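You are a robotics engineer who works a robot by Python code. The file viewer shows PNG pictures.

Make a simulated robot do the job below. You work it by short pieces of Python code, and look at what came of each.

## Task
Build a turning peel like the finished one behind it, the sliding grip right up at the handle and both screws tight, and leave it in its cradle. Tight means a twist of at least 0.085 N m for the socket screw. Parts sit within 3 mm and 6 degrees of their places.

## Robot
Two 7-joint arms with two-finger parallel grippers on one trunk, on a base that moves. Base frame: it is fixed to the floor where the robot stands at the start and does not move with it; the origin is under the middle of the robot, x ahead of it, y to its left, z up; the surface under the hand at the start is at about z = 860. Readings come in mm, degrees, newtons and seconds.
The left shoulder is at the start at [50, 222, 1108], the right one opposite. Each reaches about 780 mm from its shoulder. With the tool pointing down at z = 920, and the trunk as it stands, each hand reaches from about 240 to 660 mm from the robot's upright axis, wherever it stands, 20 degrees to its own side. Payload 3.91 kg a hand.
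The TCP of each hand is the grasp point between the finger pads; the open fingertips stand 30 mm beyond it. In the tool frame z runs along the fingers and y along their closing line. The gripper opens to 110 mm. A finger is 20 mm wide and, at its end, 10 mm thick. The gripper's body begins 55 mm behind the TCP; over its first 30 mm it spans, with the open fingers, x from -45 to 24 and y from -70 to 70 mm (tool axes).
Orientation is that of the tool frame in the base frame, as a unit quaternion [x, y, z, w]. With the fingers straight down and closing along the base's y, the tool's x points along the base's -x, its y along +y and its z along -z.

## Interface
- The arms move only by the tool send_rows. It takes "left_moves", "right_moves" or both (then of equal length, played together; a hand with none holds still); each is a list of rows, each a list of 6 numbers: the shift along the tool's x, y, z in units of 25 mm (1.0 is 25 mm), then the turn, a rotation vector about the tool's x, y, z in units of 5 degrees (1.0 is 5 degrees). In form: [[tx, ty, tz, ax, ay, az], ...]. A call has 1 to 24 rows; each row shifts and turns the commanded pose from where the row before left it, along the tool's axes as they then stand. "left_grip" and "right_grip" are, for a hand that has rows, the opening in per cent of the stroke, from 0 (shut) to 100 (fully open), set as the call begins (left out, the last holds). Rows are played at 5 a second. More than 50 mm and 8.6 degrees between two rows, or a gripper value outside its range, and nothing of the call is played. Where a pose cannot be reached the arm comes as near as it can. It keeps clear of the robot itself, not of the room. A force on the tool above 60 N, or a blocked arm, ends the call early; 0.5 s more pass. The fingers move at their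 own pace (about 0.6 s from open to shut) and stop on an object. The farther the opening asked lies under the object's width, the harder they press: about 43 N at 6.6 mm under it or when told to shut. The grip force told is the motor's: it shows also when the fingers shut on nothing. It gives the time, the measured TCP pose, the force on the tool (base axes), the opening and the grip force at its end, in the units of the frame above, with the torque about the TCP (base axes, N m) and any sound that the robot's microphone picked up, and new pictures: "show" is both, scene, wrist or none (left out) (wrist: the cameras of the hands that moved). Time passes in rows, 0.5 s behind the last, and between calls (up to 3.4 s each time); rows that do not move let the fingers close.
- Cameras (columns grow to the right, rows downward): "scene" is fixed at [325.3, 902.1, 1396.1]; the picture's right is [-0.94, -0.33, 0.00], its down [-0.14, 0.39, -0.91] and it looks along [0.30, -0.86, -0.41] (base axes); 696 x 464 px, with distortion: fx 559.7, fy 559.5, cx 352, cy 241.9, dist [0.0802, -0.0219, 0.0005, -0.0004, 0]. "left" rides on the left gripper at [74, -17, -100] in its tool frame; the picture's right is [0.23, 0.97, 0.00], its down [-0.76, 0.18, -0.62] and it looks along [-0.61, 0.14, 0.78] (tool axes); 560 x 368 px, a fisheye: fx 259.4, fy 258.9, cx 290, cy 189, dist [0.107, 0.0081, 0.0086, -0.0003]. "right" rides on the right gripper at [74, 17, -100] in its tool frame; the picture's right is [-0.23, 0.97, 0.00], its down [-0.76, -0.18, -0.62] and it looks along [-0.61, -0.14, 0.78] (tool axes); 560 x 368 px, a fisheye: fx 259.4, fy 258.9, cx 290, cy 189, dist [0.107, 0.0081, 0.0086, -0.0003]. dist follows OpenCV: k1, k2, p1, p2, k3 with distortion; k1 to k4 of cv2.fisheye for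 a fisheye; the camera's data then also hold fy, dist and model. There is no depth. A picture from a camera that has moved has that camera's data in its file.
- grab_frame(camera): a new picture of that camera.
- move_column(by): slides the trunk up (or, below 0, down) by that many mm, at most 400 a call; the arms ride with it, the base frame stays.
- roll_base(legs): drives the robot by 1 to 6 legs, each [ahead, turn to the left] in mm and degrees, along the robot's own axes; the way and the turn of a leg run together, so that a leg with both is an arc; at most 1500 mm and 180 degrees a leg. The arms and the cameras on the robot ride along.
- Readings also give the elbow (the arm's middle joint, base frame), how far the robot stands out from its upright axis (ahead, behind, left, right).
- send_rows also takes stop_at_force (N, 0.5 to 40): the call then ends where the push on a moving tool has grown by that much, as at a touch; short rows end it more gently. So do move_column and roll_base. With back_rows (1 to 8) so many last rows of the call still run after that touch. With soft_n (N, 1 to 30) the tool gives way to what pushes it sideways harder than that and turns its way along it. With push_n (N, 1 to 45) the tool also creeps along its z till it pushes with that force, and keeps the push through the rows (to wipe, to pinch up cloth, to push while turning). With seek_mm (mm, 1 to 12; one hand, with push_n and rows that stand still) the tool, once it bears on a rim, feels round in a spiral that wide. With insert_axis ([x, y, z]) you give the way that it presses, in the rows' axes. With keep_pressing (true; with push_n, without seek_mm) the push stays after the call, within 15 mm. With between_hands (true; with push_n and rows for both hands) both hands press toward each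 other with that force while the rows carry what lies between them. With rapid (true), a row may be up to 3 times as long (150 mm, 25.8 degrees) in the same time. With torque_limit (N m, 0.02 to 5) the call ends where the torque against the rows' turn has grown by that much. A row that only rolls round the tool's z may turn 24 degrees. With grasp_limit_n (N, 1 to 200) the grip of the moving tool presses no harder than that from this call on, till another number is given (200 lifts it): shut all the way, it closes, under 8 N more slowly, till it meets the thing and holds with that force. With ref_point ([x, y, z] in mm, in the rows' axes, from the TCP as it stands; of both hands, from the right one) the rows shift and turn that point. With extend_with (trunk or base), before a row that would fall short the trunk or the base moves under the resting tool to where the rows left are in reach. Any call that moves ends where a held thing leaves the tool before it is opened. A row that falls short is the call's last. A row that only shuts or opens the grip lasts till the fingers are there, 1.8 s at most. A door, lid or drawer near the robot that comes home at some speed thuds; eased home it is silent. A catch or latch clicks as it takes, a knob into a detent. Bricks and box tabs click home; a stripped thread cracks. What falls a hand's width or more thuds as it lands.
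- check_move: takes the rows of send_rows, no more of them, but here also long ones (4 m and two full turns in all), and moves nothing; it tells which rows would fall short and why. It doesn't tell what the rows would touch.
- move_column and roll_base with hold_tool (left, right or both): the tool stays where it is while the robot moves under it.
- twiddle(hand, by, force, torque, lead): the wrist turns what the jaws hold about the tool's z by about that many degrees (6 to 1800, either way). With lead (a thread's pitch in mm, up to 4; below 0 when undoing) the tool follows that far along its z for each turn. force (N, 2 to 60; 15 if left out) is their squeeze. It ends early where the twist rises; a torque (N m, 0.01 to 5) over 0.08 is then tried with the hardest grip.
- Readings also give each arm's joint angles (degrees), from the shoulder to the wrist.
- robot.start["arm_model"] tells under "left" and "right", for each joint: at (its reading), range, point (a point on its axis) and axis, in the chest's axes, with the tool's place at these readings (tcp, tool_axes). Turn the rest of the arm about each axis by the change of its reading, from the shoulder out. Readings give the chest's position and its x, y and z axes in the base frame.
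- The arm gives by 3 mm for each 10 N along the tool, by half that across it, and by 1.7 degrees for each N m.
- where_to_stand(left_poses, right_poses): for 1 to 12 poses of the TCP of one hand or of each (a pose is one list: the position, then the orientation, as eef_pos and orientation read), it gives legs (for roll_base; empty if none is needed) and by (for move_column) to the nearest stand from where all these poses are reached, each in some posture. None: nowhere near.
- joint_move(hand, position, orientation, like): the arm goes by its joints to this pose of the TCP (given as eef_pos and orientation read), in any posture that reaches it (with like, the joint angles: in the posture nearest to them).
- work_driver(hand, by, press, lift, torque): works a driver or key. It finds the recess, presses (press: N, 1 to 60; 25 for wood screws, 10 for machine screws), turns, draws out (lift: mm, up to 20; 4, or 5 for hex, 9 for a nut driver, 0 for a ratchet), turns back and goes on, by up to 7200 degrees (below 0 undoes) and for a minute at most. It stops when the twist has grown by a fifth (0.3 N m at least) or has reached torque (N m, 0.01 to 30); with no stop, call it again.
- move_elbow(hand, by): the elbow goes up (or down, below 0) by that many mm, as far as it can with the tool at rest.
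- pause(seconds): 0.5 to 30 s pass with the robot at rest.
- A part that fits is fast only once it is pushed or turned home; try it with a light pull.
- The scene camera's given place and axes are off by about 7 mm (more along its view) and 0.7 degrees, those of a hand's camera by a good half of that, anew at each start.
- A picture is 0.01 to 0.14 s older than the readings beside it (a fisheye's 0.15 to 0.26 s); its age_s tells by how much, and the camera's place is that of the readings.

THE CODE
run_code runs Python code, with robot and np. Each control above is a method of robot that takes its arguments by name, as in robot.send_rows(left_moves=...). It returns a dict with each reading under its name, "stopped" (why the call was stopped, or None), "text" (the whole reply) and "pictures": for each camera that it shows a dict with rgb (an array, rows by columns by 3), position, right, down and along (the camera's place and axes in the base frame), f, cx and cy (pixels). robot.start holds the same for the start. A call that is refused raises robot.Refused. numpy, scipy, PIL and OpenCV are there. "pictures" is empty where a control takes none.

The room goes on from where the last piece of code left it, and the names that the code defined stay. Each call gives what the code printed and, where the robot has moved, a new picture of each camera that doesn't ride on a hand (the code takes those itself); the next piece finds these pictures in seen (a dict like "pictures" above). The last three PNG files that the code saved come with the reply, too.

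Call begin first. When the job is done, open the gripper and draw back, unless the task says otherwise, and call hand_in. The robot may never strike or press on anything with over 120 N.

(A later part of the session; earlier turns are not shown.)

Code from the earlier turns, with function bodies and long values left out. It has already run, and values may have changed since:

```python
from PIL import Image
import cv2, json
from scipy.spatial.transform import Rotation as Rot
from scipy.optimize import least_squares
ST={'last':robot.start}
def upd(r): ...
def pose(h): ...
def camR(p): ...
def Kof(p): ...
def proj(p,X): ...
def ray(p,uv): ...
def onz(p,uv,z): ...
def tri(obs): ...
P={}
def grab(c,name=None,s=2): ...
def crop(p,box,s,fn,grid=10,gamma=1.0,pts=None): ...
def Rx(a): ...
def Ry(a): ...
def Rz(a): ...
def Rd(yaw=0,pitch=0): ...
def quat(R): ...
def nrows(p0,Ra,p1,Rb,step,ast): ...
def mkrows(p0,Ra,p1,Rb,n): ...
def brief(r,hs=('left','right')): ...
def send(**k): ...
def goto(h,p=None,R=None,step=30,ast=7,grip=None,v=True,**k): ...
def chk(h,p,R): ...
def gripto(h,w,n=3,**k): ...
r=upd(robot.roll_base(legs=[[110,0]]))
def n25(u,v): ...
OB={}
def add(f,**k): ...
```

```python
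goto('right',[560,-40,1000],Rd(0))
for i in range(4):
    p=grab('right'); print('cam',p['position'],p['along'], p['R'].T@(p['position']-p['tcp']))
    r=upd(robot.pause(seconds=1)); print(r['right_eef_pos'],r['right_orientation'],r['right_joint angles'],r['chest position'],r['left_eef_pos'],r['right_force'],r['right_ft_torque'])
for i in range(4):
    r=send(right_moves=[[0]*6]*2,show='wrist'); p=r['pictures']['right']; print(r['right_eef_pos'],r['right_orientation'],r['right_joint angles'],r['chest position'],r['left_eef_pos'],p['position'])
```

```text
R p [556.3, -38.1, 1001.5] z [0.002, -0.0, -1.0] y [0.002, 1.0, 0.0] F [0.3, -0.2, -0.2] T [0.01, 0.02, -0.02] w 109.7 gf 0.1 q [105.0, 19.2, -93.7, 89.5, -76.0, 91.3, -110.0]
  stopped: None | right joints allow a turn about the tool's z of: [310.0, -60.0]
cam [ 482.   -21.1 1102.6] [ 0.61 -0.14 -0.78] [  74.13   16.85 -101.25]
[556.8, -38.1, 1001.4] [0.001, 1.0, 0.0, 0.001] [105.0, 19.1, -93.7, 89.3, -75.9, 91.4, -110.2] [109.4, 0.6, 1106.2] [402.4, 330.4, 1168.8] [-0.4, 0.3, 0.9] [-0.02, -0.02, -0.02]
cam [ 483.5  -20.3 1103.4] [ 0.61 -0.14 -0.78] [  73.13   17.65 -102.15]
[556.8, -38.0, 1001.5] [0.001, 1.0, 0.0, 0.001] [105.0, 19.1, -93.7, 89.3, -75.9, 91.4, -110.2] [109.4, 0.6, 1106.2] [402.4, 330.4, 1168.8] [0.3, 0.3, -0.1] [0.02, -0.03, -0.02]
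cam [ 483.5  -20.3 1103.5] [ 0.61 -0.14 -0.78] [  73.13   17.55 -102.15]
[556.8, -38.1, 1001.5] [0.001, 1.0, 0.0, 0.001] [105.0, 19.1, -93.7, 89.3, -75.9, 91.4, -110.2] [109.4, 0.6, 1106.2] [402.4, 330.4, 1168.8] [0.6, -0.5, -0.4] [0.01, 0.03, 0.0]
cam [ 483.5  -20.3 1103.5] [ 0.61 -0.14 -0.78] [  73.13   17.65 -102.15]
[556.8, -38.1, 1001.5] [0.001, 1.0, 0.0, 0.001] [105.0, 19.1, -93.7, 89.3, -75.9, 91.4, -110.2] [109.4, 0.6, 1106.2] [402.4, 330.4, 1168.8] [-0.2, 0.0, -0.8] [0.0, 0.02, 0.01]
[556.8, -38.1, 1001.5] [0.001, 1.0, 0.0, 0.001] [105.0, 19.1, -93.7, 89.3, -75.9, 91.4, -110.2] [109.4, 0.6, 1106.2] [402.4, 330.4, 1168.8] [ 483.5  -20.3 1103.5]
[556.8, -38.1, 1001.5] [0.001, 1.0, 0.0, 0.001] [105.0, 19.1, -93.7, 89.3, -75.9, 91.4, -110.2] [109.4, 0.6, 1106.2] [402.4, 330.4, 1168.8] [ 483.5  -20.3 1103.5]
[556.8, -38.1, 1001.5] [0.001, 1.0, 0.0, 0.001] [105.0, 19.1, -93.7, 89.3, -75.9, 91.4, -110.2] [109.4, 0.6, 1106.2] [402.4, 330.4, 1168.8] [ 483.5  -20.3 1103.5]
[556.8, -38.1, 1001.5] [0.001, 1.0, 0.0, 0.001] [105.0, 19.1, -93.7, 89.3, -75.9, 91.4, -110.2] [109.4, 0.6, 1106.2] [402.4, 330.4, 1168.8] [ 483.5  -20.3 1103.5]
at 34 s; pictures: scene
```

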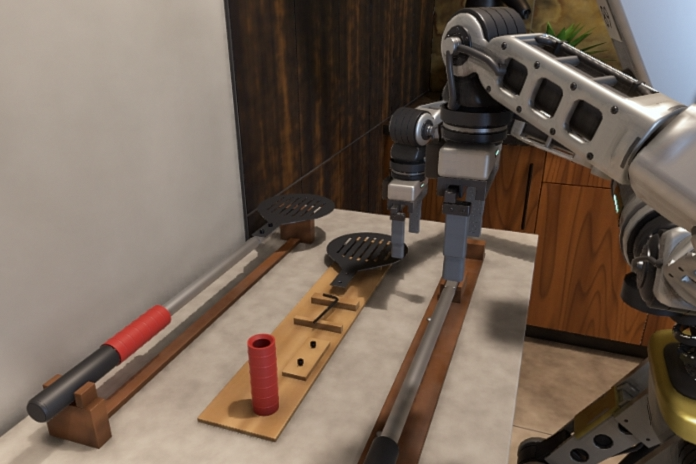

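```python
CMD={h:pose(h) for h in ('left','right')}
def apply_rows(p,R,rows):
    p=p.copy();R=R.copy()
    for r in rows:
        p=p+R@np.array(r[:3])*25; R=R@Rot.from_rotvec(np.radians(np.array(r[3:])*5)).as_matrix()
    return p,R
def resid(h):
    p,R=pose(h); return p-CMD[h][0], np.degrees(Rot.from_matrix(R@CMD[h][1].T).as_rotvec())
def blend(h,g):
    dp,dr=resid(h); CMD[h]=(CMD[h][0]+g*dp, Rot.from_rotvec(np.radians(dr*g)).as_matrix()@CMD[h][1])
def send(g=0.0,**k):
    r=upd(robot.send_rows(**k))
    for h in ('left','right'):
        if h+'_moves' in k:
            if r['stopped'] or any(x in k for x in ('push_n','soft_n')): CMD[h]=pose(h)
            else:
                CMD[h]=apply_rows(*CMD[h],k[h+'_moves'])
                dp,dr=resid(h)
                if np.linalg.norm(dp)>5 or np.linalg.norm(dr)>1.5: print('!! large residual',h,dp,dr)
                if g: blend(h,g)
    return r
def brief(r,hs=('left','right')):
    for h in hs:
        R=Rot.from_quat(r[h+'_orientation']).as_matrix(); dp,dr=resid(h)
        print(h[0].upper(),'p',r[h+'_eef_pos'],'res',dp.round(1),dr.round(2),'F',r[h+'_force'],'T',r[h+'_ft_torque'],'w',r[h+'_grip_width'],'gf',r[h+'_grip_force'],'q',np.round(r[h+'_joint angles']).astype(int).tolist())
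    keys=('time_s','left_','right_','trunk travel','robot x','stands out','chest','left joints allow','right joints allow')
    ex=[l for l in r['text'].split('\n') if not l.startswith(keys)]
    if r['stopped'] or ex: print('  stopped:',r['stopped'],'|',' / '.join(ex))
def goto(h,p=None,R=None,step=30,ast=7,grip=None,v=True,g=0.15,hold=0,**k):
    p0,Ra=CMD[h]; p=p0 if p is None else np.array(p,float); R=Ra if R is None else R
    rows=mkrows(p0,Ra,p,R,nrows(p0,Ra,p,R,step,ast))+[[0.]*6]*hold
    for i in range(0,len(rows),24):
        a={h+'_moves':rows[i:i+24]}
        if grip is not None: a[h+'_grip']=grip
        r=send(g=g if i+24>=len(rows) else 0,**a,**k)
        if r['stopped']: break
    if v or r['stopped']: brief(r,(h,))
    return r
def grab(c,name=None,s=2.5):
    p=robot.grab_frame(camera=c)['pictures'][c]
    if c!='scene': p['tcp'],p['R']=pose(c); p['cmd']=CMD[c]
    p['cam']=c; p['raw']=(p['position'].copy(),camR(p).copy())
    if c in CAL: fixcam(p)
    if name:
        P[name]=p
        if s:
            im=Image.fromarray(p['rgb']); im.resize((int(im.width*s),int(im.height*s)),Image.LANCZOS).save(name+'.png')
    return p
CAL={}
views=[([466,-65,960],Rd(0)),([440,-65,980],Rd(0,15)),([490,-55,970],Rd(25,-10)),([466,-50,960],Rd(-45)),([466,-40,960],Rd(-90)),([466,-70,990],Rd(-90,-15)),([466,-30,980],Rd(-90,15)),([470,-50,970],Rd(-135)),([480,-65,960],Rd(-180)),([470,-65,990],Rx(15)@Rd(-180)),([466,-40,975],Ry(15)@Rd(-90)),([466,-40,975],Ry(-15)@Rd(-90)),([450,-65,975],Rx(-15)@Rd(0)),([450,-65,975],Rx(15)@Rd(0))]
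for i,(p,R) in enumerate(views):
    goto('right',p,R,g=max(0.1,1/(i+2)),hold=2); grab('right','c%d'%i,0)
m=np.vstack([np.hstack([P['c%d'%(j*4+i)]['rgb'] if j*4+i<len(views) else np.zeros((368,560,3),np.uint8) for i in range(4)]) for j in range(4)]); Image.fromarray(m).save('a.png')
```

```text
R p [463.5, -65.3, 958.9] res [-1.2 -0.1 -0.6] [-0.   -0.06 -0.06] F [0.3, 0.3, -0.1] T [0.0, -0.01, 0.02] w 109.7 gf 0.1 q [104, 29, -96, 116, -78, 85, -94]
R p [441.3, -66.7, 979.2] res [ 0.9 -1.1 -0.5] [ 0.1   0.2  -0.14] F [-0.8, 0.3, 0.6] T [0.0, -0.03, 0.0] w 109.7 gf 0.1 q [111, 30, -96, 130, -88, 84, -80]
R p [489.6, -56.0, 969.8] res [-0.3 -0.8 -0.1] [0.22 0.13 0.02] F [-0.1, 0.7, 1.1] T [0.03, -0.03, 0.03] w 109.7 gf 0.1 q [102, 22, -95, 100, -71, 94, -128]
R p [466.4, -50.3, 960.6] res [ 0.3 -0.2  0.5] [0.2  0.01 0.06] F [0.4, 0.0, 0.8] T [-0.07, 0.03, -0.01] w 109.7 gf 0.1 q [109, 25, -102, 113, -75, 80, -50]
R p [466.3, -40.1, 959.9] res [ 0.2 -0.1 -0.1] [0.07 0.07 0.27] F [-0.7, -0.2, 0.1] T [0.0, 0.02, -0.01] w 109.7 gf 0.1 q [112, 23, -105, 112, -73, 77, -6]
R p [463.9, -69.9, 992.0] res [-1.8  0.1  1.7] [-0.32 -0.02  0.14] F [-0.1, -0.1, -0.3] T [0.02, -0.02, 0.0] w 109.7 gf 0.0 q [112, 39, -100, 120, -70, 71, -13]
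R p [468.6, -29.1, 979.7] res [ 2.3  0.8 -0.3] [-0.03  0.35 -0.05] F [0.2, 0.5, -1.1] T [0.01, 0.01, -0.03] w 109.7 gf 0.1 q [116, 10, -106, 103, -67, 90, -4]
R p [470.4, -51.0, 968.7] res [ 0.4 -0.9 -1.2] [ 0.17 -0.15  0.03] F [-0.8, 0.0, 0.5] T [-0.02, -0.03, 0.02] w 109.7 gf 0.0 q [118, 23, -110, 113, -69, 74, 37]
R p [480.7, -65.0, 958.7] res [ 0.6 -0.  -1.2] [ 0.  -0.1 -0. ] F [-0.9, -0.3, 0.1] T [-0.01, 0.0, -0.01] w 109.7 gf 0.0 q [122, 23, -117, 112, -66, 69, 77]
R p [469.1, -64.2, 989.5] res [-0.8  0.7 -0.4] [-0.16 -0.12  0.09] F [0.5, -0.4, -0.2] T [-0.03, -0.01, -0.04] w 109.7 gf 0.2 q [123, 35, -113, 118, -63, 62, 73]
R p [466.5, -40.2, 973.2] res [ 0.4 -0.2 -1.6] [-0.05  0.03  0.15] F [0.5, 0.1, 0.4] T [-0.01, 0.03, -0.02] w 109.7 gf 0.1 q [108, 22, -101, 101, -60, 87, -15]
R p [466.7, -39.7, 972.7] res [ 0.6  0.3 -2.1] [-0.14  0.04 -0.02] F [0.8, -1.3, 0.6] T [0.0, -0.01, -0.02] w 109.7 gf 0.0 q [116, 23, -104, 122, -86, 76, 7]
R p [450.1, -65.1, 974.0] res [ 0.1 -0.1 -0.9] [-0.16  0.14  0.29] F [-0.5, 0.0, 0.2] T [-0.03, 0.01, -0.01] w 109.7 gf 0.0 q [110, 19, -100, 112, -73, 95, -90]
R p [450.2, -64.6, 974.3] res [ 0.2  0.4 -0.6] [-0.16 -0.09 -0.12] F [0.0, 0.5, -0.6] T [0.0, 0.0, -0.01] w 109.7 gf 0.0 q [103, 40, -93, 123, -77, 74, -97]
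at 60 s; pictures: scene
```

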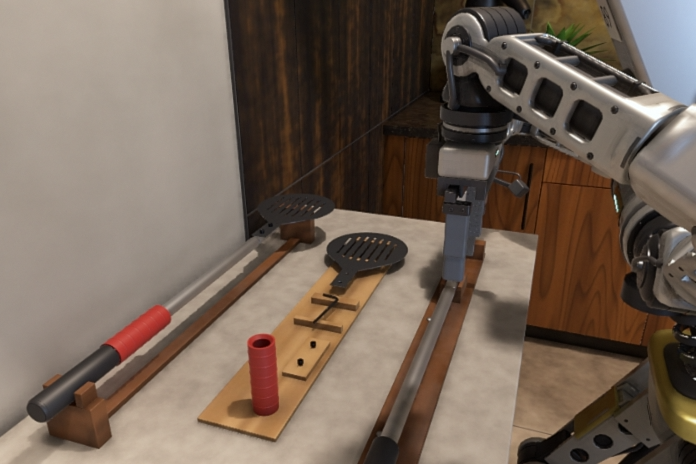

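```python
from scipy.ndimage import map_coordinates, gaussian_filter
def ortho(p,c,size,res=0.1,gamma=0.7,U=(0,-1,0),V=(-1,0,0)):
    # picture right = U, picture down = V ; default: seen from the robot (ahead is up)
    w,h=int(size[0]/res),int(size[1]/res); U=np.array(U,float);V=np.array(V,float)
    u,v=np.meshgrid((np.arange(w)-w/2+.5)*res,(np.arange(h)-h/2+.5)*res)
    X=np.array(c,float)+u[...,None]*U+v[...,None]*V
    q=proj(p,X.reshape(-1,3)).astype(np.float32)
    a=cv2.remap(p['rgb'],q[:,0].reshape(h,w),q[:,1].reshape(h,w),cv2.INTER_CUBIC)
    return (255*(a/255.)**gamma).astype(np.uint8)
def ticks(a,c,res,U=(0,-1,0),V=(-1,0,0),st=10,lines=False):
    a=np.ascontiguousarray(a);h,w=a.shape[:2]
    for ax,D,n in ((0,U,w),(1,V,h)):
        k=int(np.argmax(np.abs(D))); s=D[k]; half=n*res/2
        for t in np.arange(np.ceil((c[k]-half)/st)*st,c[k]+half,st):
            q=int(round((t-c[k])*s/res+n/2-.5))
            if ax==0: cv2.line(a,(q,0),(q,h if lines else 8),(0,255,255),1); cv2.putText(a,'%g'%t,(q-12,20),0,0.38,(0,255,255),1)
            else: cv2.line(a,(0,q),(w if lines else 8,q),(0,255,255),1); cv2.putText(a,'%g'%t,(10,q+4),0,0.38,(0,255,255),1)
    return a
def gray(p):
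    if 'g' not in p: p['g']=gaussian_filter(np.sqrt(p['rgb'].astype(float).mean(2)+4),0.4)
    return p['g']
def ringfit(p,c,r,win=3,dr=0.5,sign=0,U=(1,0,0),V=(0,1,0),th=None):
    G=gray(p); U=np.array(U,float);V=np.array(V,float)
    if th is None: th=np.linspace(0,2*np.pi,40,endpoint=False)
    E=np.cos(th)[:,None]*U+np.sin(th)[:,None]*V
    c=np.array(c,float)
    for w,st in ((win,0.25),(0.3,0.05)):
        o=np.arange(-w,w+1e-6,st); O=(o[:,None,None]*U+o[None,:,None]*V).reshape(-1,3)
        f=lambda rr: map_coordinates(G,proj(p,(c+O[:,None]+rr*E[None]).reshape(-1,3))[:,::-1].T,order=1,mode='nearest').reshape(len(O),-1)
        d=f(r+dr)-f(r-dr); s=(np.sqrt(np.abs(d)) if sign==0 else np.sign(d*sign)*np.sqrt(np.abs(d))).mean(1)
        i=np.argmax(s); c=c+O[i]
    return c,s[i]
tiles=[]
for i in range(14):
    p=P['c%d'%i]; c=np.array([466,-65,903.3]); a=ortho(p,c,(90,36),0.2).copy()
    for f,X in (('A',(465.8,-84.3,903.3)),('B',(466,-46,903.3))):
        q,s=ringfit(p,X,2.5,win=4); print(i,f,q,round(s,2),end='  ')
        cv2.circle(a,(int((-(q[1]-c[1]))/0.2+225),int(-(q[0]-c[0])/0.2+90)),1,(255,0,0),-1)
    print(); cv2.putText(a,str(i),(3,15),0,0.5,(0,255,0),1); tiles.append(a)
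tiles.append(tiles[0]*0)
Image.fromarray(np.vstack([np.hstack(tiles[j*3:j*3+3]) for j in range(5)])).save('o.png')
```

```text
0 A [464.15 -82.5  903.3 ] 0.93  0 B [464.05 -43.95 903.3 ] 1.03  
1 A [469.2  -81.45 903.3 ] 0.82  1 B [468.8  -43.75 903.3 ] 0.98  
2 A [464.1 -80.3 903.3] 0.81  2 B [464.4 -42.7 903.3] 1.67  
3 A [466.9 -84.2 903.3] 0.82  3 B [467.1  -45.25 903.3 ] 1.38  
4 A [465.8  -85.65 903.3 ] 1.36  4 B [467.9  -47.65 903.3 ] 1.01  
5 A [466.  -82.  903.3] 1.27  5 B [466.   -44.15 903.3 ] 1.74  
6 A [465.15 -88.6  903.3 ] 1.41  6 B [465.  -50.3 903.3] 1.11  
7 A [464.5  -84.05 903.3 ] 0.8  7 B [466.1  -45.25 903.3 ] 0.81  
8 A [462.85 -83.75 903.3 ] 1.02  8 B [463.6 -45.3 903.3] 1.6  
9 A [465.45 -81.25 903.3 ] 1.3  9 B [465.95 -44.   903.3 ] 1.69  
10 A [464.35 -85.35 903.3 ] 1.41  10 B [466.  -48.  903.3] 0.88  
11 A [470.  -86.6 903.3] 0.75  11 B [469.5  -47.75 903.3 ] 1.11  
12 A [468.3  -82.75 903.3 ] 0.6  12 B [466.5  -44.75 903.3 ] 0.61  
13 A [466.95 -80.   903.3 ] 0.84  13 B [466.8 -41.7 903.3] 0.82
at 60 s; pictures: o.png
```

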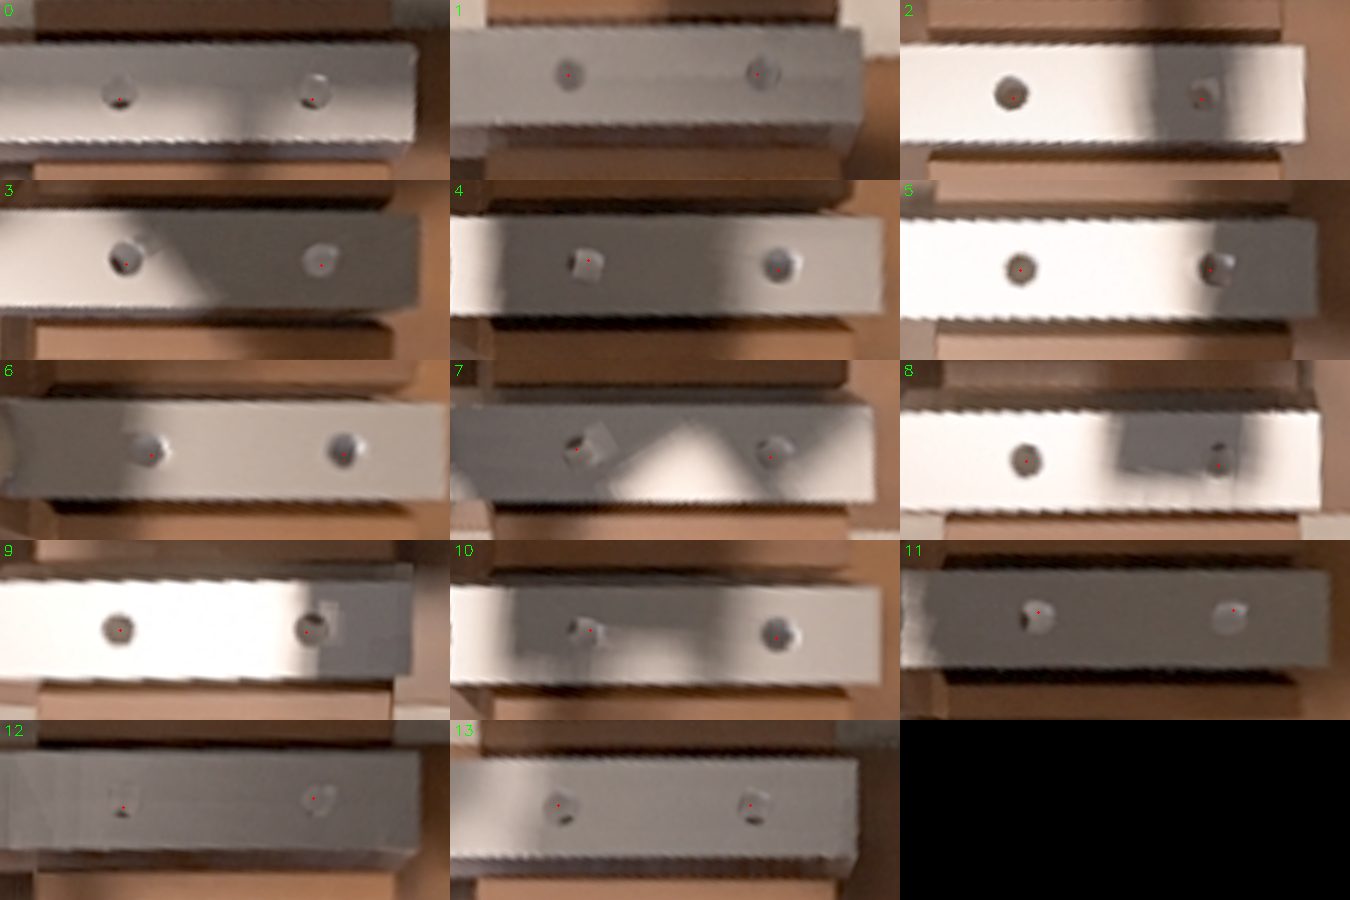

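View /workdir/runs/start0/a.png

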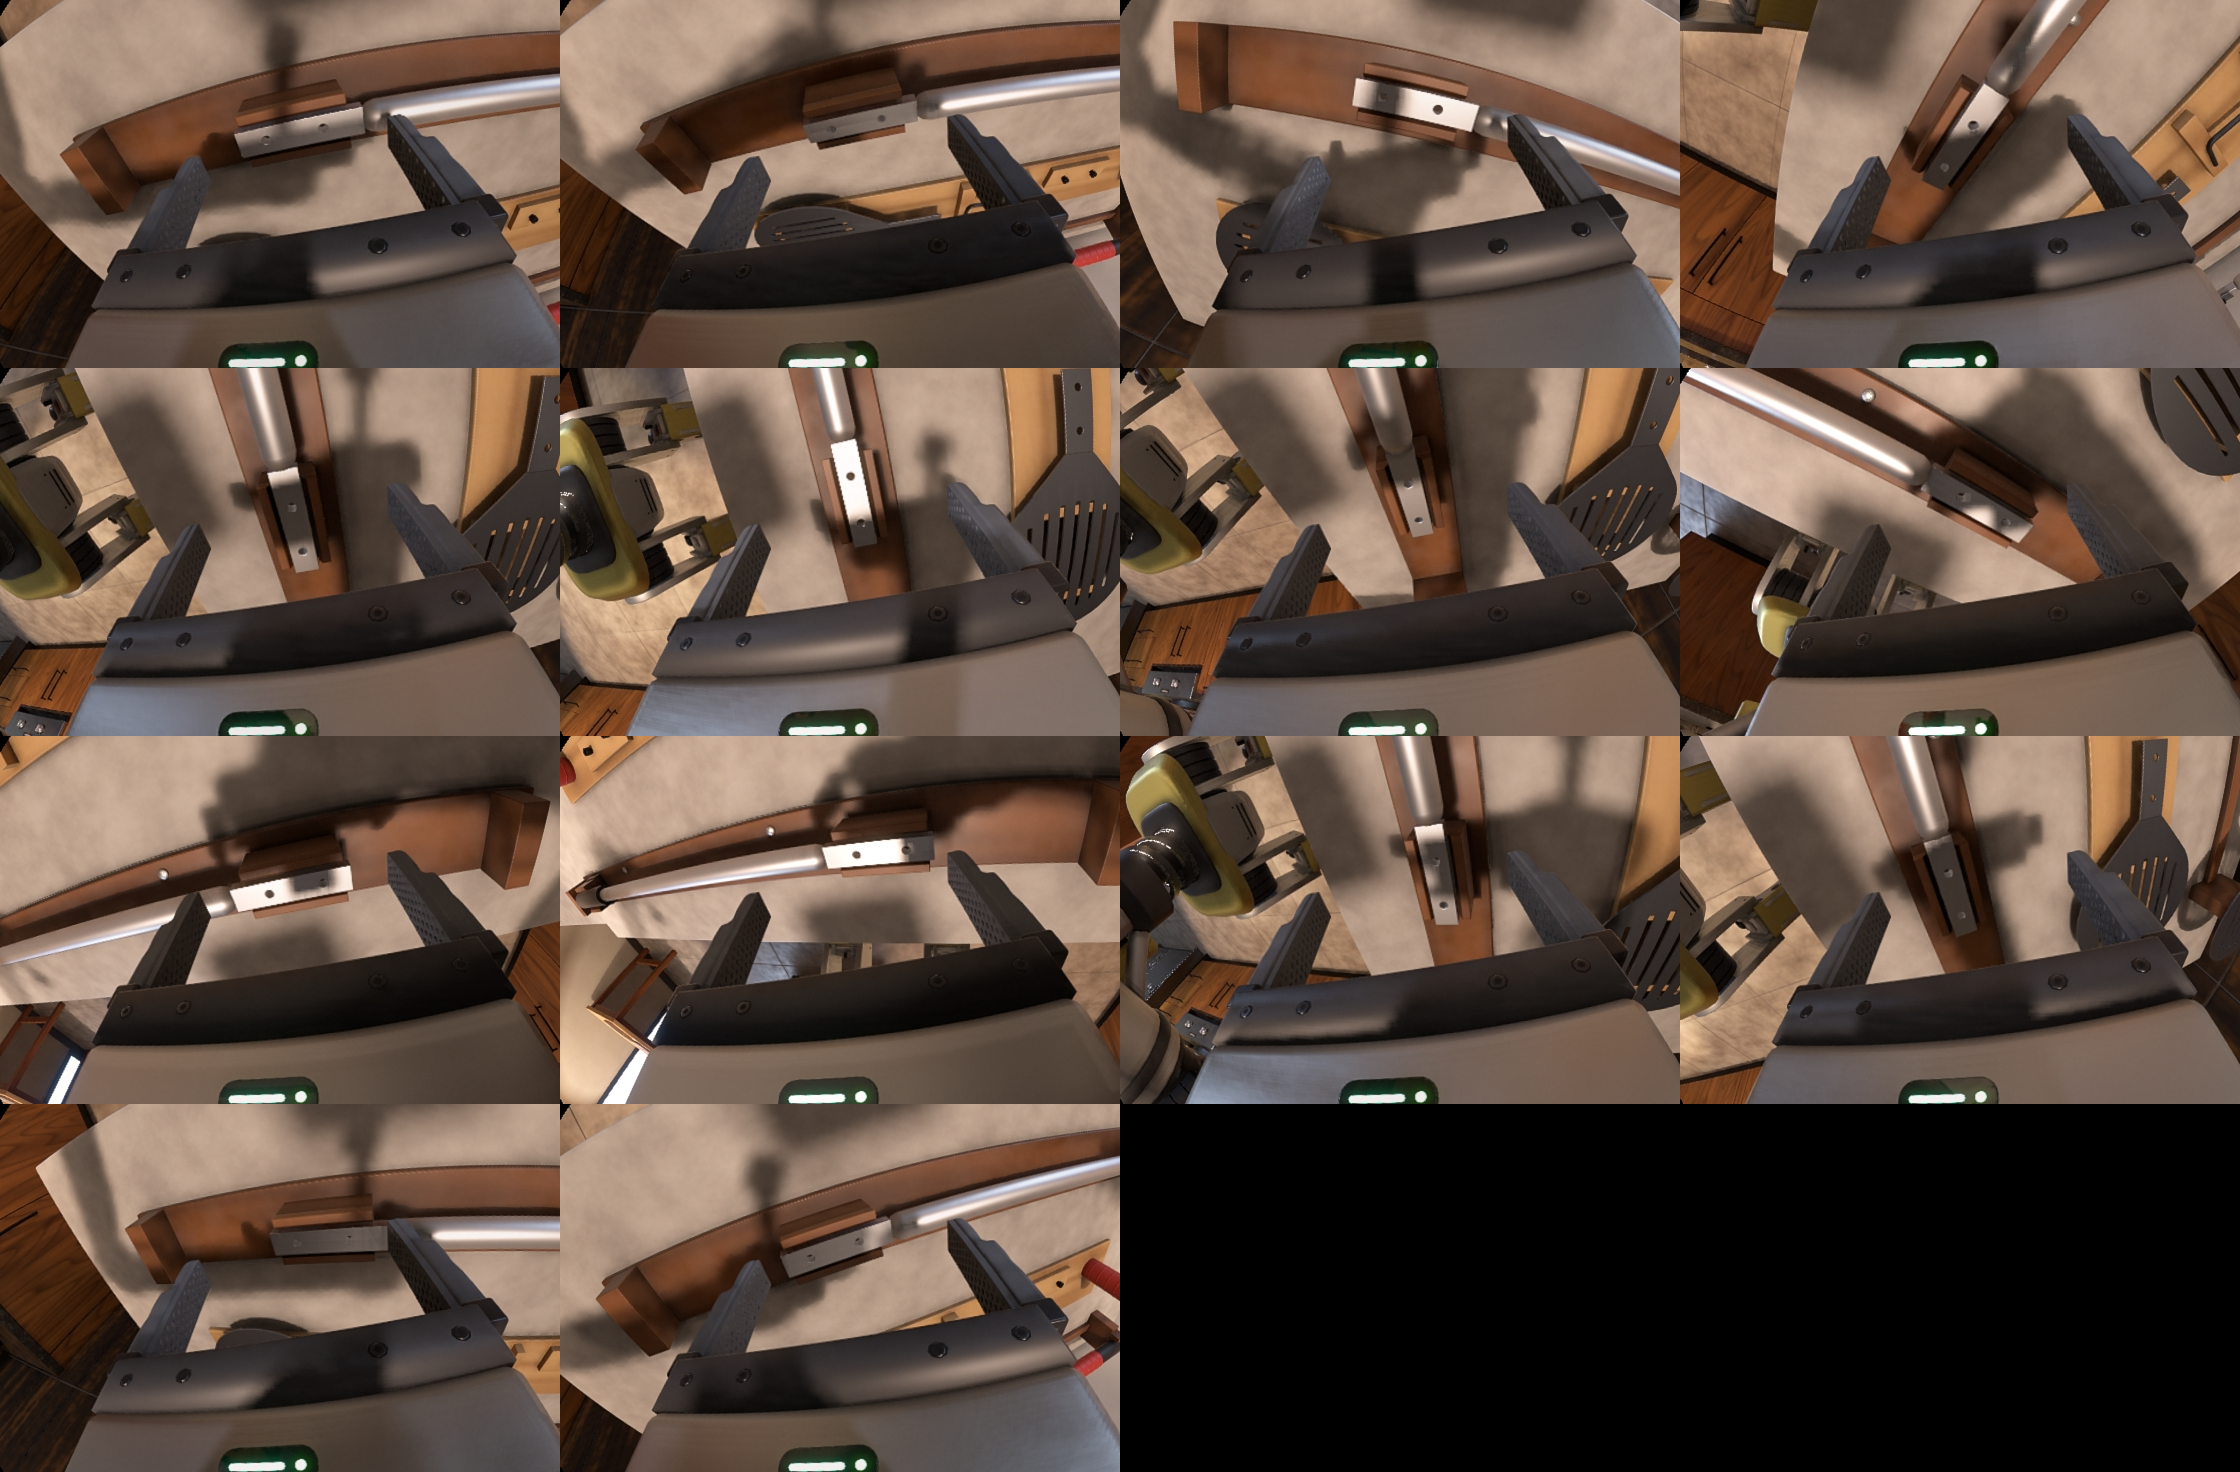

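```python
man={0:((119,92),(315,92)),1:((570,75),(763,73)),2:((1011,94),(1203,93)),3:((126,258),(320,259)),4:((585,264),(779,265)),5:((1021,269),(1216,269)),6:((148,450),(345,450)),7:((579,451),(774,452)),8:((1026,460),(1220,460)),9:((118,629),(312,629)),10:((585,633),(778,634)),11:((1037,617),(1229,617)),12:((123,800),(317,800)),13:((561,807),(754,806))}
tiles=[];t2=[]
for i in range(14):
    p=P['c%d'%i]; c=np.array([466,-65,903.3]); a=ortho(p,c,(90,36),0.2).copy()
    for f,uv in zip('BA',man[i]):
        u=uv[0]-450*(i%3);v=uv[1]-180*(i//3)
        X=c+np.array([-(v-89.5)*.2,-(u-224.5)*.2,0])
        q,s=ringfit(p,X,3.2,win=0.25); print(i,f,(q-X)[:2],round(s,2),end='  ')
        OB[(f,'c%d'%i)]=proj(p,(q+X)/2)[0]
    print()
    c=np.array([466,-245,902.]); a=ortho(p,c,(60,90),0.25).copy(); cv2.putText(a,str(i),(3,15),0,0.5,(0,255,0),1); t2.append(a)
t2=[t2[i] for i in (0,1,2,6,8,9,12,13)]
Image.fromarray(np.vstack([np.hstack(t2[j*4:j*4+4]) for j in range(2)])).save('o.png')
```

```text
0 B [-0.4  0.2] 1.08  0 A [-0.5   0.15] 1.05  
1 B [-0.05  0.1 ] 1.05  1 A [-0.25  0.55] 0.8  
2 B [0.1 0.1] 2.17  2 A [-0.1  -0.05] 0.7  
3 B [-0.3  0.2] 1.68  3 A [ 0.   -0.05] 1.08  
4 B [-0.05 -0.55] 1.11  4 A [-0.2  0.3] 1.4  
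5 B [-0.05  0.1 ] 2.03  5 A [-0.5   0.55] 1.21  
6 B [-0.2  0.2] 1.08  6 A [-0.15  0.55] 1.38  
7 B [-0.15  0.5 ] 0.72  7 A [-0.15  0.55] 0.78  
8 B [-0.1  0. ] 2.0  8 A [ 0.  -0.4] 0.96  
9 B [-0.05  0.05] 1.91  9 A [0.   0.25] 1.49  
10 B [0.15 0.3 ] 0.82  10 A [-0.15  0.35] 1.52  
11 B [0.2 0.1] 1.07  11 A [ 0.05 -0.05] 0.89  
12 B [-0.45  0.25] 0.55  12 A [ 0.1  -0.45] 0.67  
13 B [-0.55  0.25] 0.94  13 A [-0.55  0.4 ] 0.87
at 60 s; pictures: o.png
```

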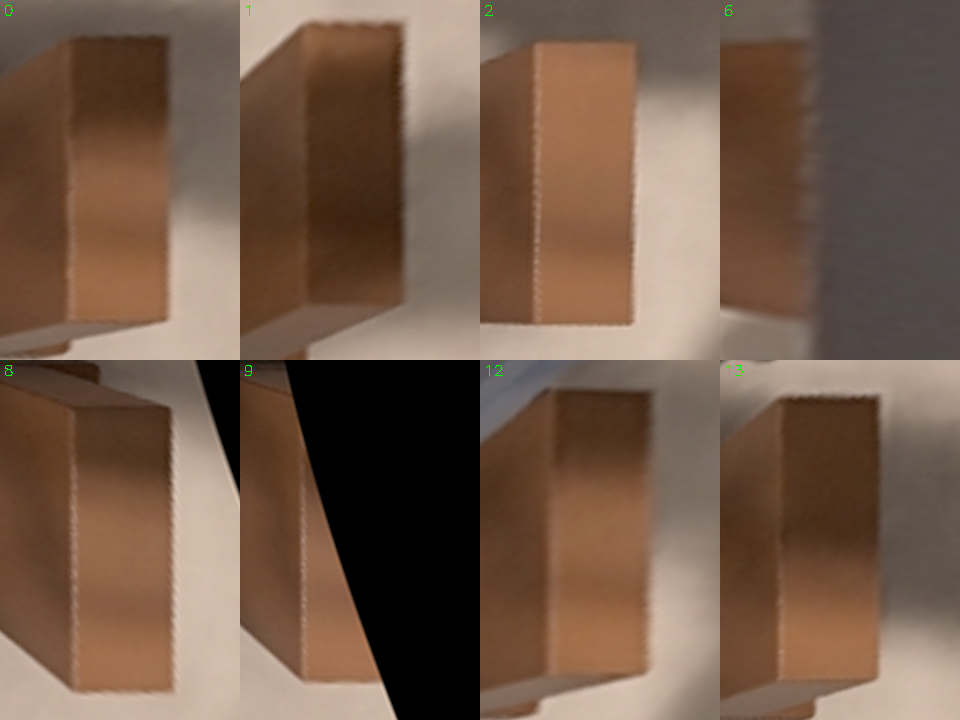

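```python
c=np.array([466,-245,902.])
for j,(i,a,b) in enumerate([(0,(168,36),(168,320)),(1,(403,22),(404,303)),(2,(636,42),(633,324)),(6,None,None),(8,(173,408),(176,692)),(9,None,None),(12,(652,392),(649,673)),(13,(880,396),(877,679))]):
    if a is None: continue
    for f,uv in (('post2',a),('post1',b)):
        u=uv[0]-240*(j%4);v=uv[1]-360*(j//4); OB[(f,'c%d'%i)]=proj(P['c%d'%i],c+np.array([-(v-179.5)*.25,-(u-119.5)*.25,0]))[0]
def nomcam(h):
    s=1 if h=='right' else -1
    t=np.array([74.,17*s,-100]); z=-t/np.linalg.norm(t)
    Rc=np.array([[-0.2267*s,0.974,0],[-0.7617,-0.1774*s,-0.6232],[-0.6069,-0.1412*s,0.7821]]).T
    u,_,vt=np.linalg.svd(Rc); return t,u@vt
NOM={h:nomcam(h) for h in ('left','right')}
def avgR(Rs,w): return Rot.from_matrix(np.array(Rs)).mean(weights=w).as_matrix()
def sources(p):
    t,Rc=NOM[p['cam']]; pos,R=p.get('raw',(p['position'],camR(p)))
    u,_,vt=np.linalg.svd(R); Rt=(u@vt)@Rc.T
    S=[(pos-Rt@t,Rt),(p['tcp'],p['R'])]
    if 'cmd' in p: S.append(p['cmd'])
    return S
def toolpose(p,w=(1,1,2)):
    S=sources(p); w=np.array(w[:len(S)],float)+1e-9
    return sum(a*s[0] for a,s in zip(w,S))/w.sum(), avgR([s[1] for s in S],w)
def mkcam(p,tp,R,cal):
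    t,Rc=NOM[p['cam']]; Rw=R@Rot.from_rotvec(np.radians(cal[3:6])).as_matrix()@Rc
    q={k:p[k] for k in ('f','fy','cx','cy','dist','model','rgb')}; q.update(position=tp+R@(t+cal[:3]),right=Rw[:,0],down=Rw[:,1],along=Rw[:,2]); return q
def bundle(names,w=(1,1,2),sp=0.6,sr=0.12,free=True,known={},sig=0.5):
    obs=[(f,n,uv) for (f,n),uv in OB.items() if n in names]
    fs=sorted(set(o[0] for o in obs)); fs=[f for f in fs if sum(o[0]==f for o in obs)>=2 or f in known]; obs=[o for o in obs if o[0] in fs]
    TP={n:toolpose(P[n],w) for n in names}
    X0=[known[f] if f in known else tri([(P[n],uv) for g,n,uv in obs if g==f])[0] for f in fs]
    x0=np.r_[np.zeros(6),np.ravel(X0),np.zeros(6*len(names) if free else 0)]
    def fun(x):
        cal=x[:6];X=x[6:6+3*len(fs)].reshape(-1,3);D=x[6+3*len(fs):].reshape(-1,6); r=[]
        for i,n in enumerate(names):
            tp,R=TP[n]
            if free: tp=tp+D[i,:3]; R=Rot.from_rotvec(np.radians(D[i,3:])).as_matrix()@R
            q=mkcam(P[n],tp,R,cal); oo=[o for o in obs if o[1]==n]
            if oo: r+=list((proj(q,[X[fs.index(o[0])] for o in oo])-np.array([o[2] for o in oo])).ravel()/sig)
        fun.n=len(r)
        for i,n in enumerate(names):
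            if free: k=1 if 'cmd' in P[n] else 1.4; r+=list(D[i,:3]/sp/k)+list(D[i,3:]/sr/k)
        for f in known:
            if f in fs: r+=list((X[fs.index(f)]-known[f])/0.3)
        return np.r_[r,cal[:3]/3,cal[3:]/0.4]
    s=least_squares(fun,x0,loss='soft_l1',f_scale=2); x=s.x
    cov=np.linalg.inv(s.jac.T@s.jac)
    print('rms px',(np.sqrt(np.mean(s.fun[:fun.n]**2))*sig).round(2),'cal',x[:6],'sd',np.sqrt(np.diag(cov))[:6])
    return x[:6],dict(zip(fs,x[6:6+3*len(fs)].reshape(-1,3))),x[6+3*len(fs):].reshape(-1,6)
cn=['c%d'%i for i in range(14)]
for w in [(1,0,0),(0,1,0),(0,0,1),(1,1,0),(1,1,2),(1,1,5)]:
    print(w,end=' '); cal,X,D=bundle(cn,w,free=False)
cal,X,D=bundle(cn+['r%d'%i for i in (1,3,4,5,6,7,9,10,11,12)],(1,1,2))
for f in X: print(f,X[f])
print(D)
```

```text
(1, 0, 0) rms px 0.92 cal [-2.01 -0.64 -5.42  0.09  0.76  0.17] sd [0.75 0.47 0.97 0.07 0.16 0.26]
(0, 1, 0) rms px 0.65 cal [-0.61 -0.72 -2.62 -0.07 -0.11  0.44] sd [0.66 0.46 0.91 0.07 0.15 0.25]
(0, 0, 1) rms px 0.74 cal [ 0.31 -0.15 -1.26  0.12 -0.42  0.48] sd [0.74 0.51 0.9  0.09 0.17 0.25]
(1, 1, 0) rms px 0.55 cal [-1.65 -0.86 -3.76 -0.01  0.36  0.27] sd [0.66 0.43 0.87 0.07 0.14 0.24]
(1, 1, 2) rms px 0.49 cal [-0.82 -0.58 -2.13  0.04 -0.05  0.37] sd [0.68 0.45 0.86 0.07 0.15 0.24]
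(1, 1, 5) rms px 0.57 cal [-0.36 -0.41 -1.65  0.08 -0.22  0.42] sd [0.7  0.47 0.87 0.08 0.16 0.24]
rms px 0.31 cal [ 0.5  -1.53 -4.86  0.01  0.03 -0.34] sd [0.64 0.45 1.   0.1  0.16 0.15]
A [465.07 -83.36 908.82]
B [464.94 -45.04 908.61]
C [676.33 -37.89 889.62]
D [676.42   0.77 889.62]
keytip [666.51 147.6  889.03]
n1 [661.33  16.27 888.28]
n2 [691.83  16.18 889.91]
post1 [ 431.59 -254.12  908.43]
post2 [ 500.87 -253.89  908.55]
st1 [486.99  47.91 869.72]
tt1 [ 455.02 -103.3   908.01]
tt2 [ 474.76 -103.54  908.8 ]
[[ 0.03 -0.01 -0.59  0.07 -0.01 -0.05]
 [ 0.06 -0.2  -0.09  0.05 -0.01 -0.04]
 [-0.08 -0.1  -0.28  0.03  0.01  0.07]
 [ 0.25  0.46 -0.2   0.02 -0.01  0.  ]
 [ 0.04  0.33 -0.04  0.   -0.    0.01]
 [ 0.17 -0.54  0.06 -0.03 -0.01  0.  ]
 [ 0.16  0.36 -0.31  0.02 -0.01 -0.  ]
 [ 0.26 -0.47 -0.07 -0.01 -0.01  0.  ]
 [-0.15  0.   -0.24  0.01 -0.03 -0.06]
 [-0.55  0.07  0.17 -0.    0.03 -0.01]
 [-0.11 -0.16  0.19 -0.01  0.01  0.01]
 [ 0.09  0.44 -0.2   0.02 -0.    0.  ]
 [ 0.35 -0.94 -0.17 -0.03 -0.02  0.15]
 [ 0.4  -0.24  0.14 -0.01 -0.01  0.04]
 [-0.38  0.1   1.06 -0.15  0.06 -0.02]
 [ 0.16  0.78  0.48  0.08 -0.01  0.06]
 [ 0.39 -0.06  0.26 -0.01 -0.05  0.01]
 [-0.51  0.12 -0.22  0.06  0.07  0.13]
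 [ 0.57 -0.29  0.99 -0.11 -0.08 -0.61]
 [-0.79  1.32  0.65  0.2   0.01  0.29]
 [-0.71  0.33  0.68 -0.04 -0.   -0.13]
 [ 0.33 -1.07  0.16 -0.02 -0.02 -0.08]
 [-0.34 -0.05 -0.2  -0.03  0.02  0.04]
 [-0.71  0.59 -0.44  0.05  0.08  0.02]]
at 60 s; pictures: none, as the robot has not moved
```

```python
def toolcam(p,cal): return mkcam(p,np.zeros(3),np.eye(3),cal)
pts=np.array([[10,-54.85,30],[-10,-54.85,30],[10,54.85,30],[-10,54.85,30]])
for cc in (np.zeros(6),cal): print(proj(toolcam(P['c3'],cc),pts).ravel())
print(np.ravel([n25(*u) for u in [(498,391),(527,452),(969,293),(971,367)]]))
crop(P['r4'],(150,140,230,220),8,'a.png',grid=5,gamma=0.6,pts=proj(toolcam(P['c3'],cal),pts))
crop(P['r5'],(370,100,450,180),8,'b.png',grid=5,gamma=0.6,pts=proj(toolcam(P['c3'],cal),pts))
Image.fromarray(np.hstack([np.array(Image.open(f)) for f in ('a.png','b.png')])).save('a.png')
goto('right',[440,-65,1000],Rd(0))
tiles=[]
for w in (60,30,10,0):
    send(right_moves=[[0]*6]*4,right_grip=w/1.1); p=grab('right','g%d'%w,0); print(ST['last']['right_grip_width'])
    ww=ST['last']['right_grip_width']/2
    crop(p,(200,100,380,250),4,'b.png',gamma=0.6,pts=proj(toolcam(p,cal),[[10,-ww,30],[-10,-ww,30],[10,ww,30],[-10,ww,30]])); tiles.append(np.array(Image.open('b.png')))
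Image.fromarray(np.vstack([np.hstack(tiles[:2]),np.hstack(tiles[2:])])).save('b.png')
```

```text
[197.57 156.54 210.57 182.33 383.96 117.85 384.92 148.77]
[201.55 152.24 213.82 177.8  383.44 115.42 384.27 145.67]
[198.9 156.1 210.5 180.5 387.3 116.9 388.1 146.5]
R p [440.1, -64.1, 1001.1] res [0.1 0.8 0.9] [-0.19  0.1  -0.1 ] F [0.3, 0.7, 1.0] T [0.0, 0.01, 0.02] w 109.7 gf 0.0 q [111, 29, -94, 119, -71, 87, -92]
60.2
30.3
10.2
0.0
at 66 s; pictures: scene, a.png, b.png
```

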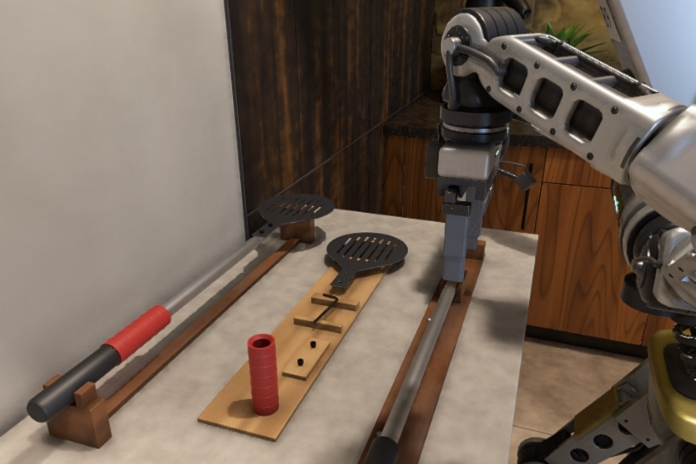

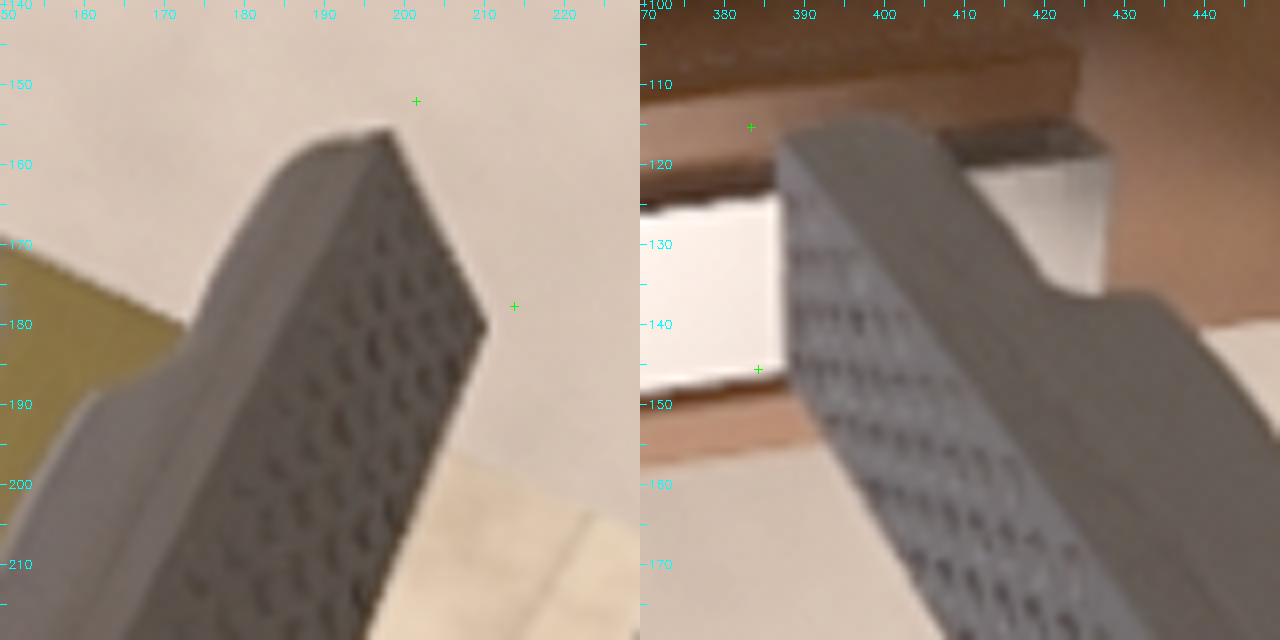

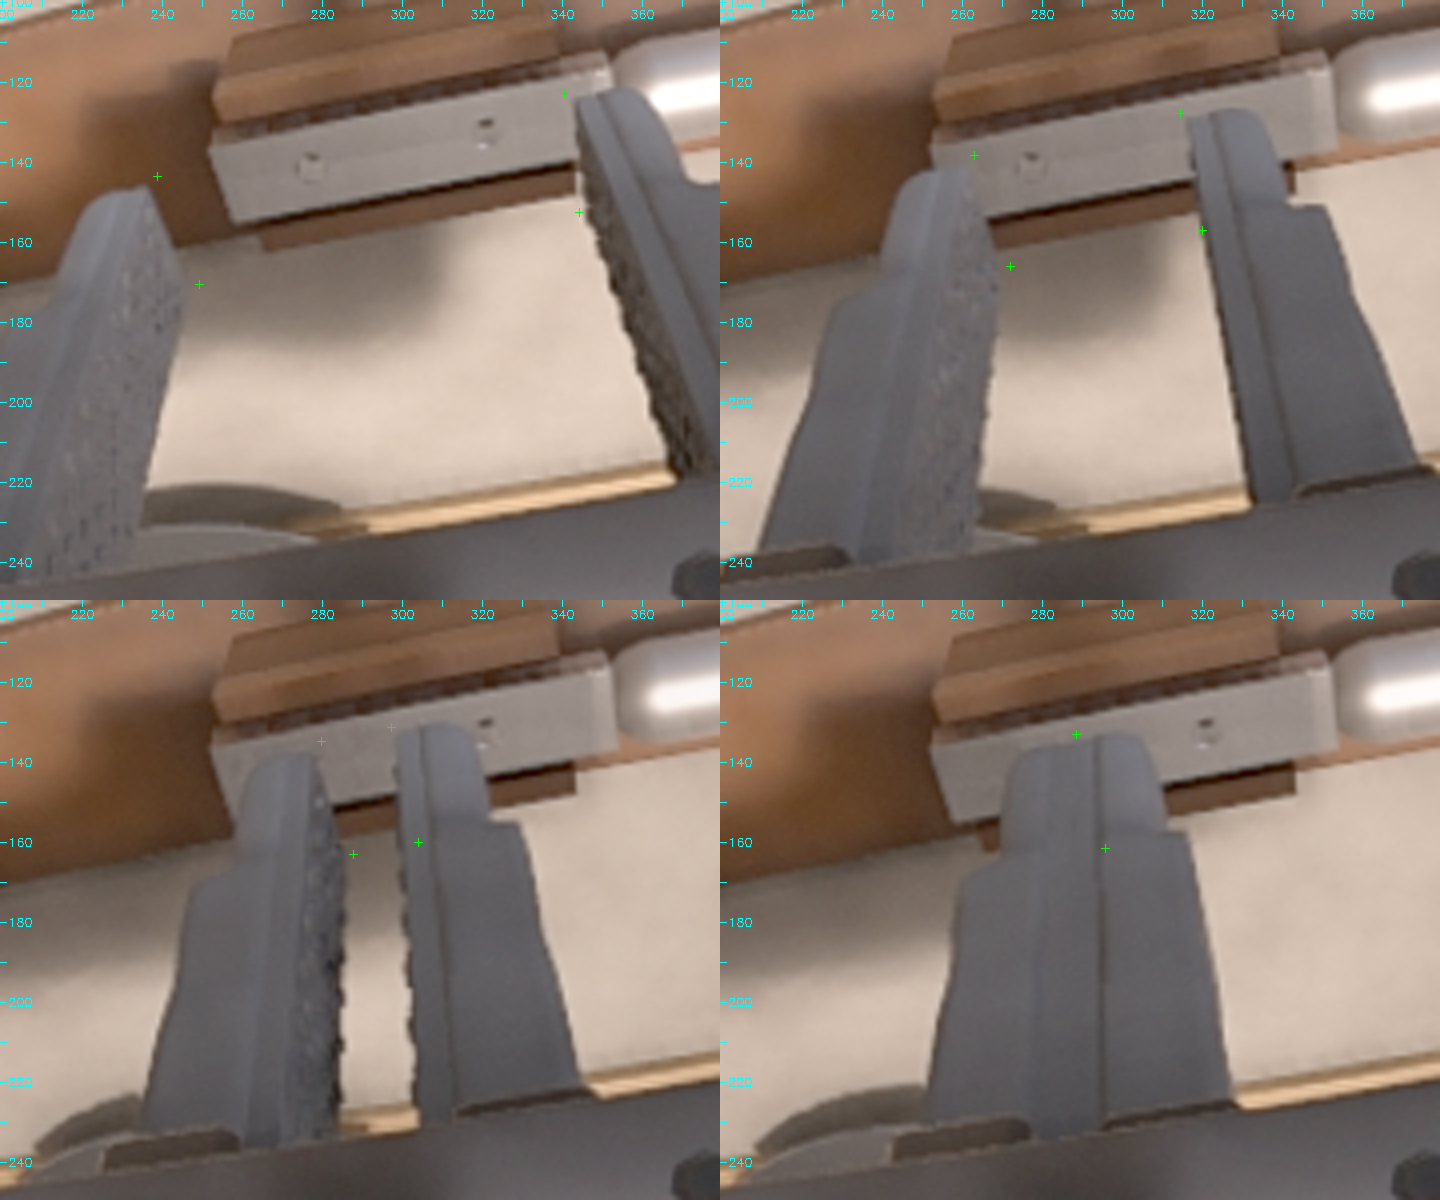

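```python
def rel(h,d,n=1,**k):
    p,R=CMD[h]; row=list(map(float,R.T@np.array(d,float)/25/n))+[0.,0.,0.]
    return send(**{h+'_moves':[row]*n},**k)
def still(h,n=4,**k):
    return send(**{h+'_moves':[[0.]*6]*n},**k)
goto('right',[466,-242,946],Rd(0),hold=2)
r=still('right',5); f0=np.array(r['right_force']); brief(r,('right',))
for i in range(16):
    r=goto('right',CMD['right'][0]+[0,0,-1],v=False,g=0,hold=4); print(CMD['right'][0][2].round(2),r['right_eef_pos'],r['right_force'])
    if r['right_force'][2]-f0[2]>6: break
goto('right',[466,-242,970])
```

```text
R p [467.3, -242.3, 945.1] res [ 1.1 -0.3 -0.8] [-0.1   0.1   0.29] F [0.4, -0.1, -0.4] T [-0.01, -0.02, -0.02] w 0.0 gf 31.7 q [105, 63, -101, 124, -83, 88, -120]
R p [467.3, -242.0, 945.3] res [ 1.1  0.  -0.6] [-0.21  0.1   0.29] F [0.2, 0.0, -0.5] T [-0.01, 0.01, -0.01] w 0.0 gf 31.6 q [105, 63, -101, 124, -83, 88, -120]
944.86 [467.3, -242.0, 945.2] [-0.4, 0.5, -0.5]
943.86 [468.0, -241.1, 943.0] [1.2, -0.4, -0.3]
942.86 [468.0, -241.1, 943.1] [-0.1, -0.1, -0.1]
941.86 [467.6, -241.4, 943.2] [0.5, 0.3, 1.4]
940.86 [466.6, -242.0, 940.4] [-0.8, 1.0, -0.4]
939.86 [466.6, -242.0, 940.5] [-0.2, -0.6, -0.3]
938.86 [467.6, -242.6, 939.9] [-1.1, 0.4, 0.4]
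937.86 [468.7, -242.7, 938.6] [0.3, 0.3, -0.6]
936.86 [467.7, -241.0, 937.1] [0.1, -0.5, 0.0]
935.86 [467.3, -242.4, 936.6] [0.5, 1.0, 1.0]
934.86 [467.3, -242.3, 936.6] [0.0, 0.2, 4.2]
933.86 [467.2, -242.4, 936.6] [2.0, 0.3, 6.7]
R p [465.7, -241.8, 971.2] res [-0.3  0.2  1. ] [-0.18 -0.01  0.25] F [-0.1, -0.2, -0.2] T [0.01, 0.01, -0.06] w 0.0 gf 31.4 q [109, 63, -100, 124, -79, 91, -121]
at 83 s; pictures: scene
```

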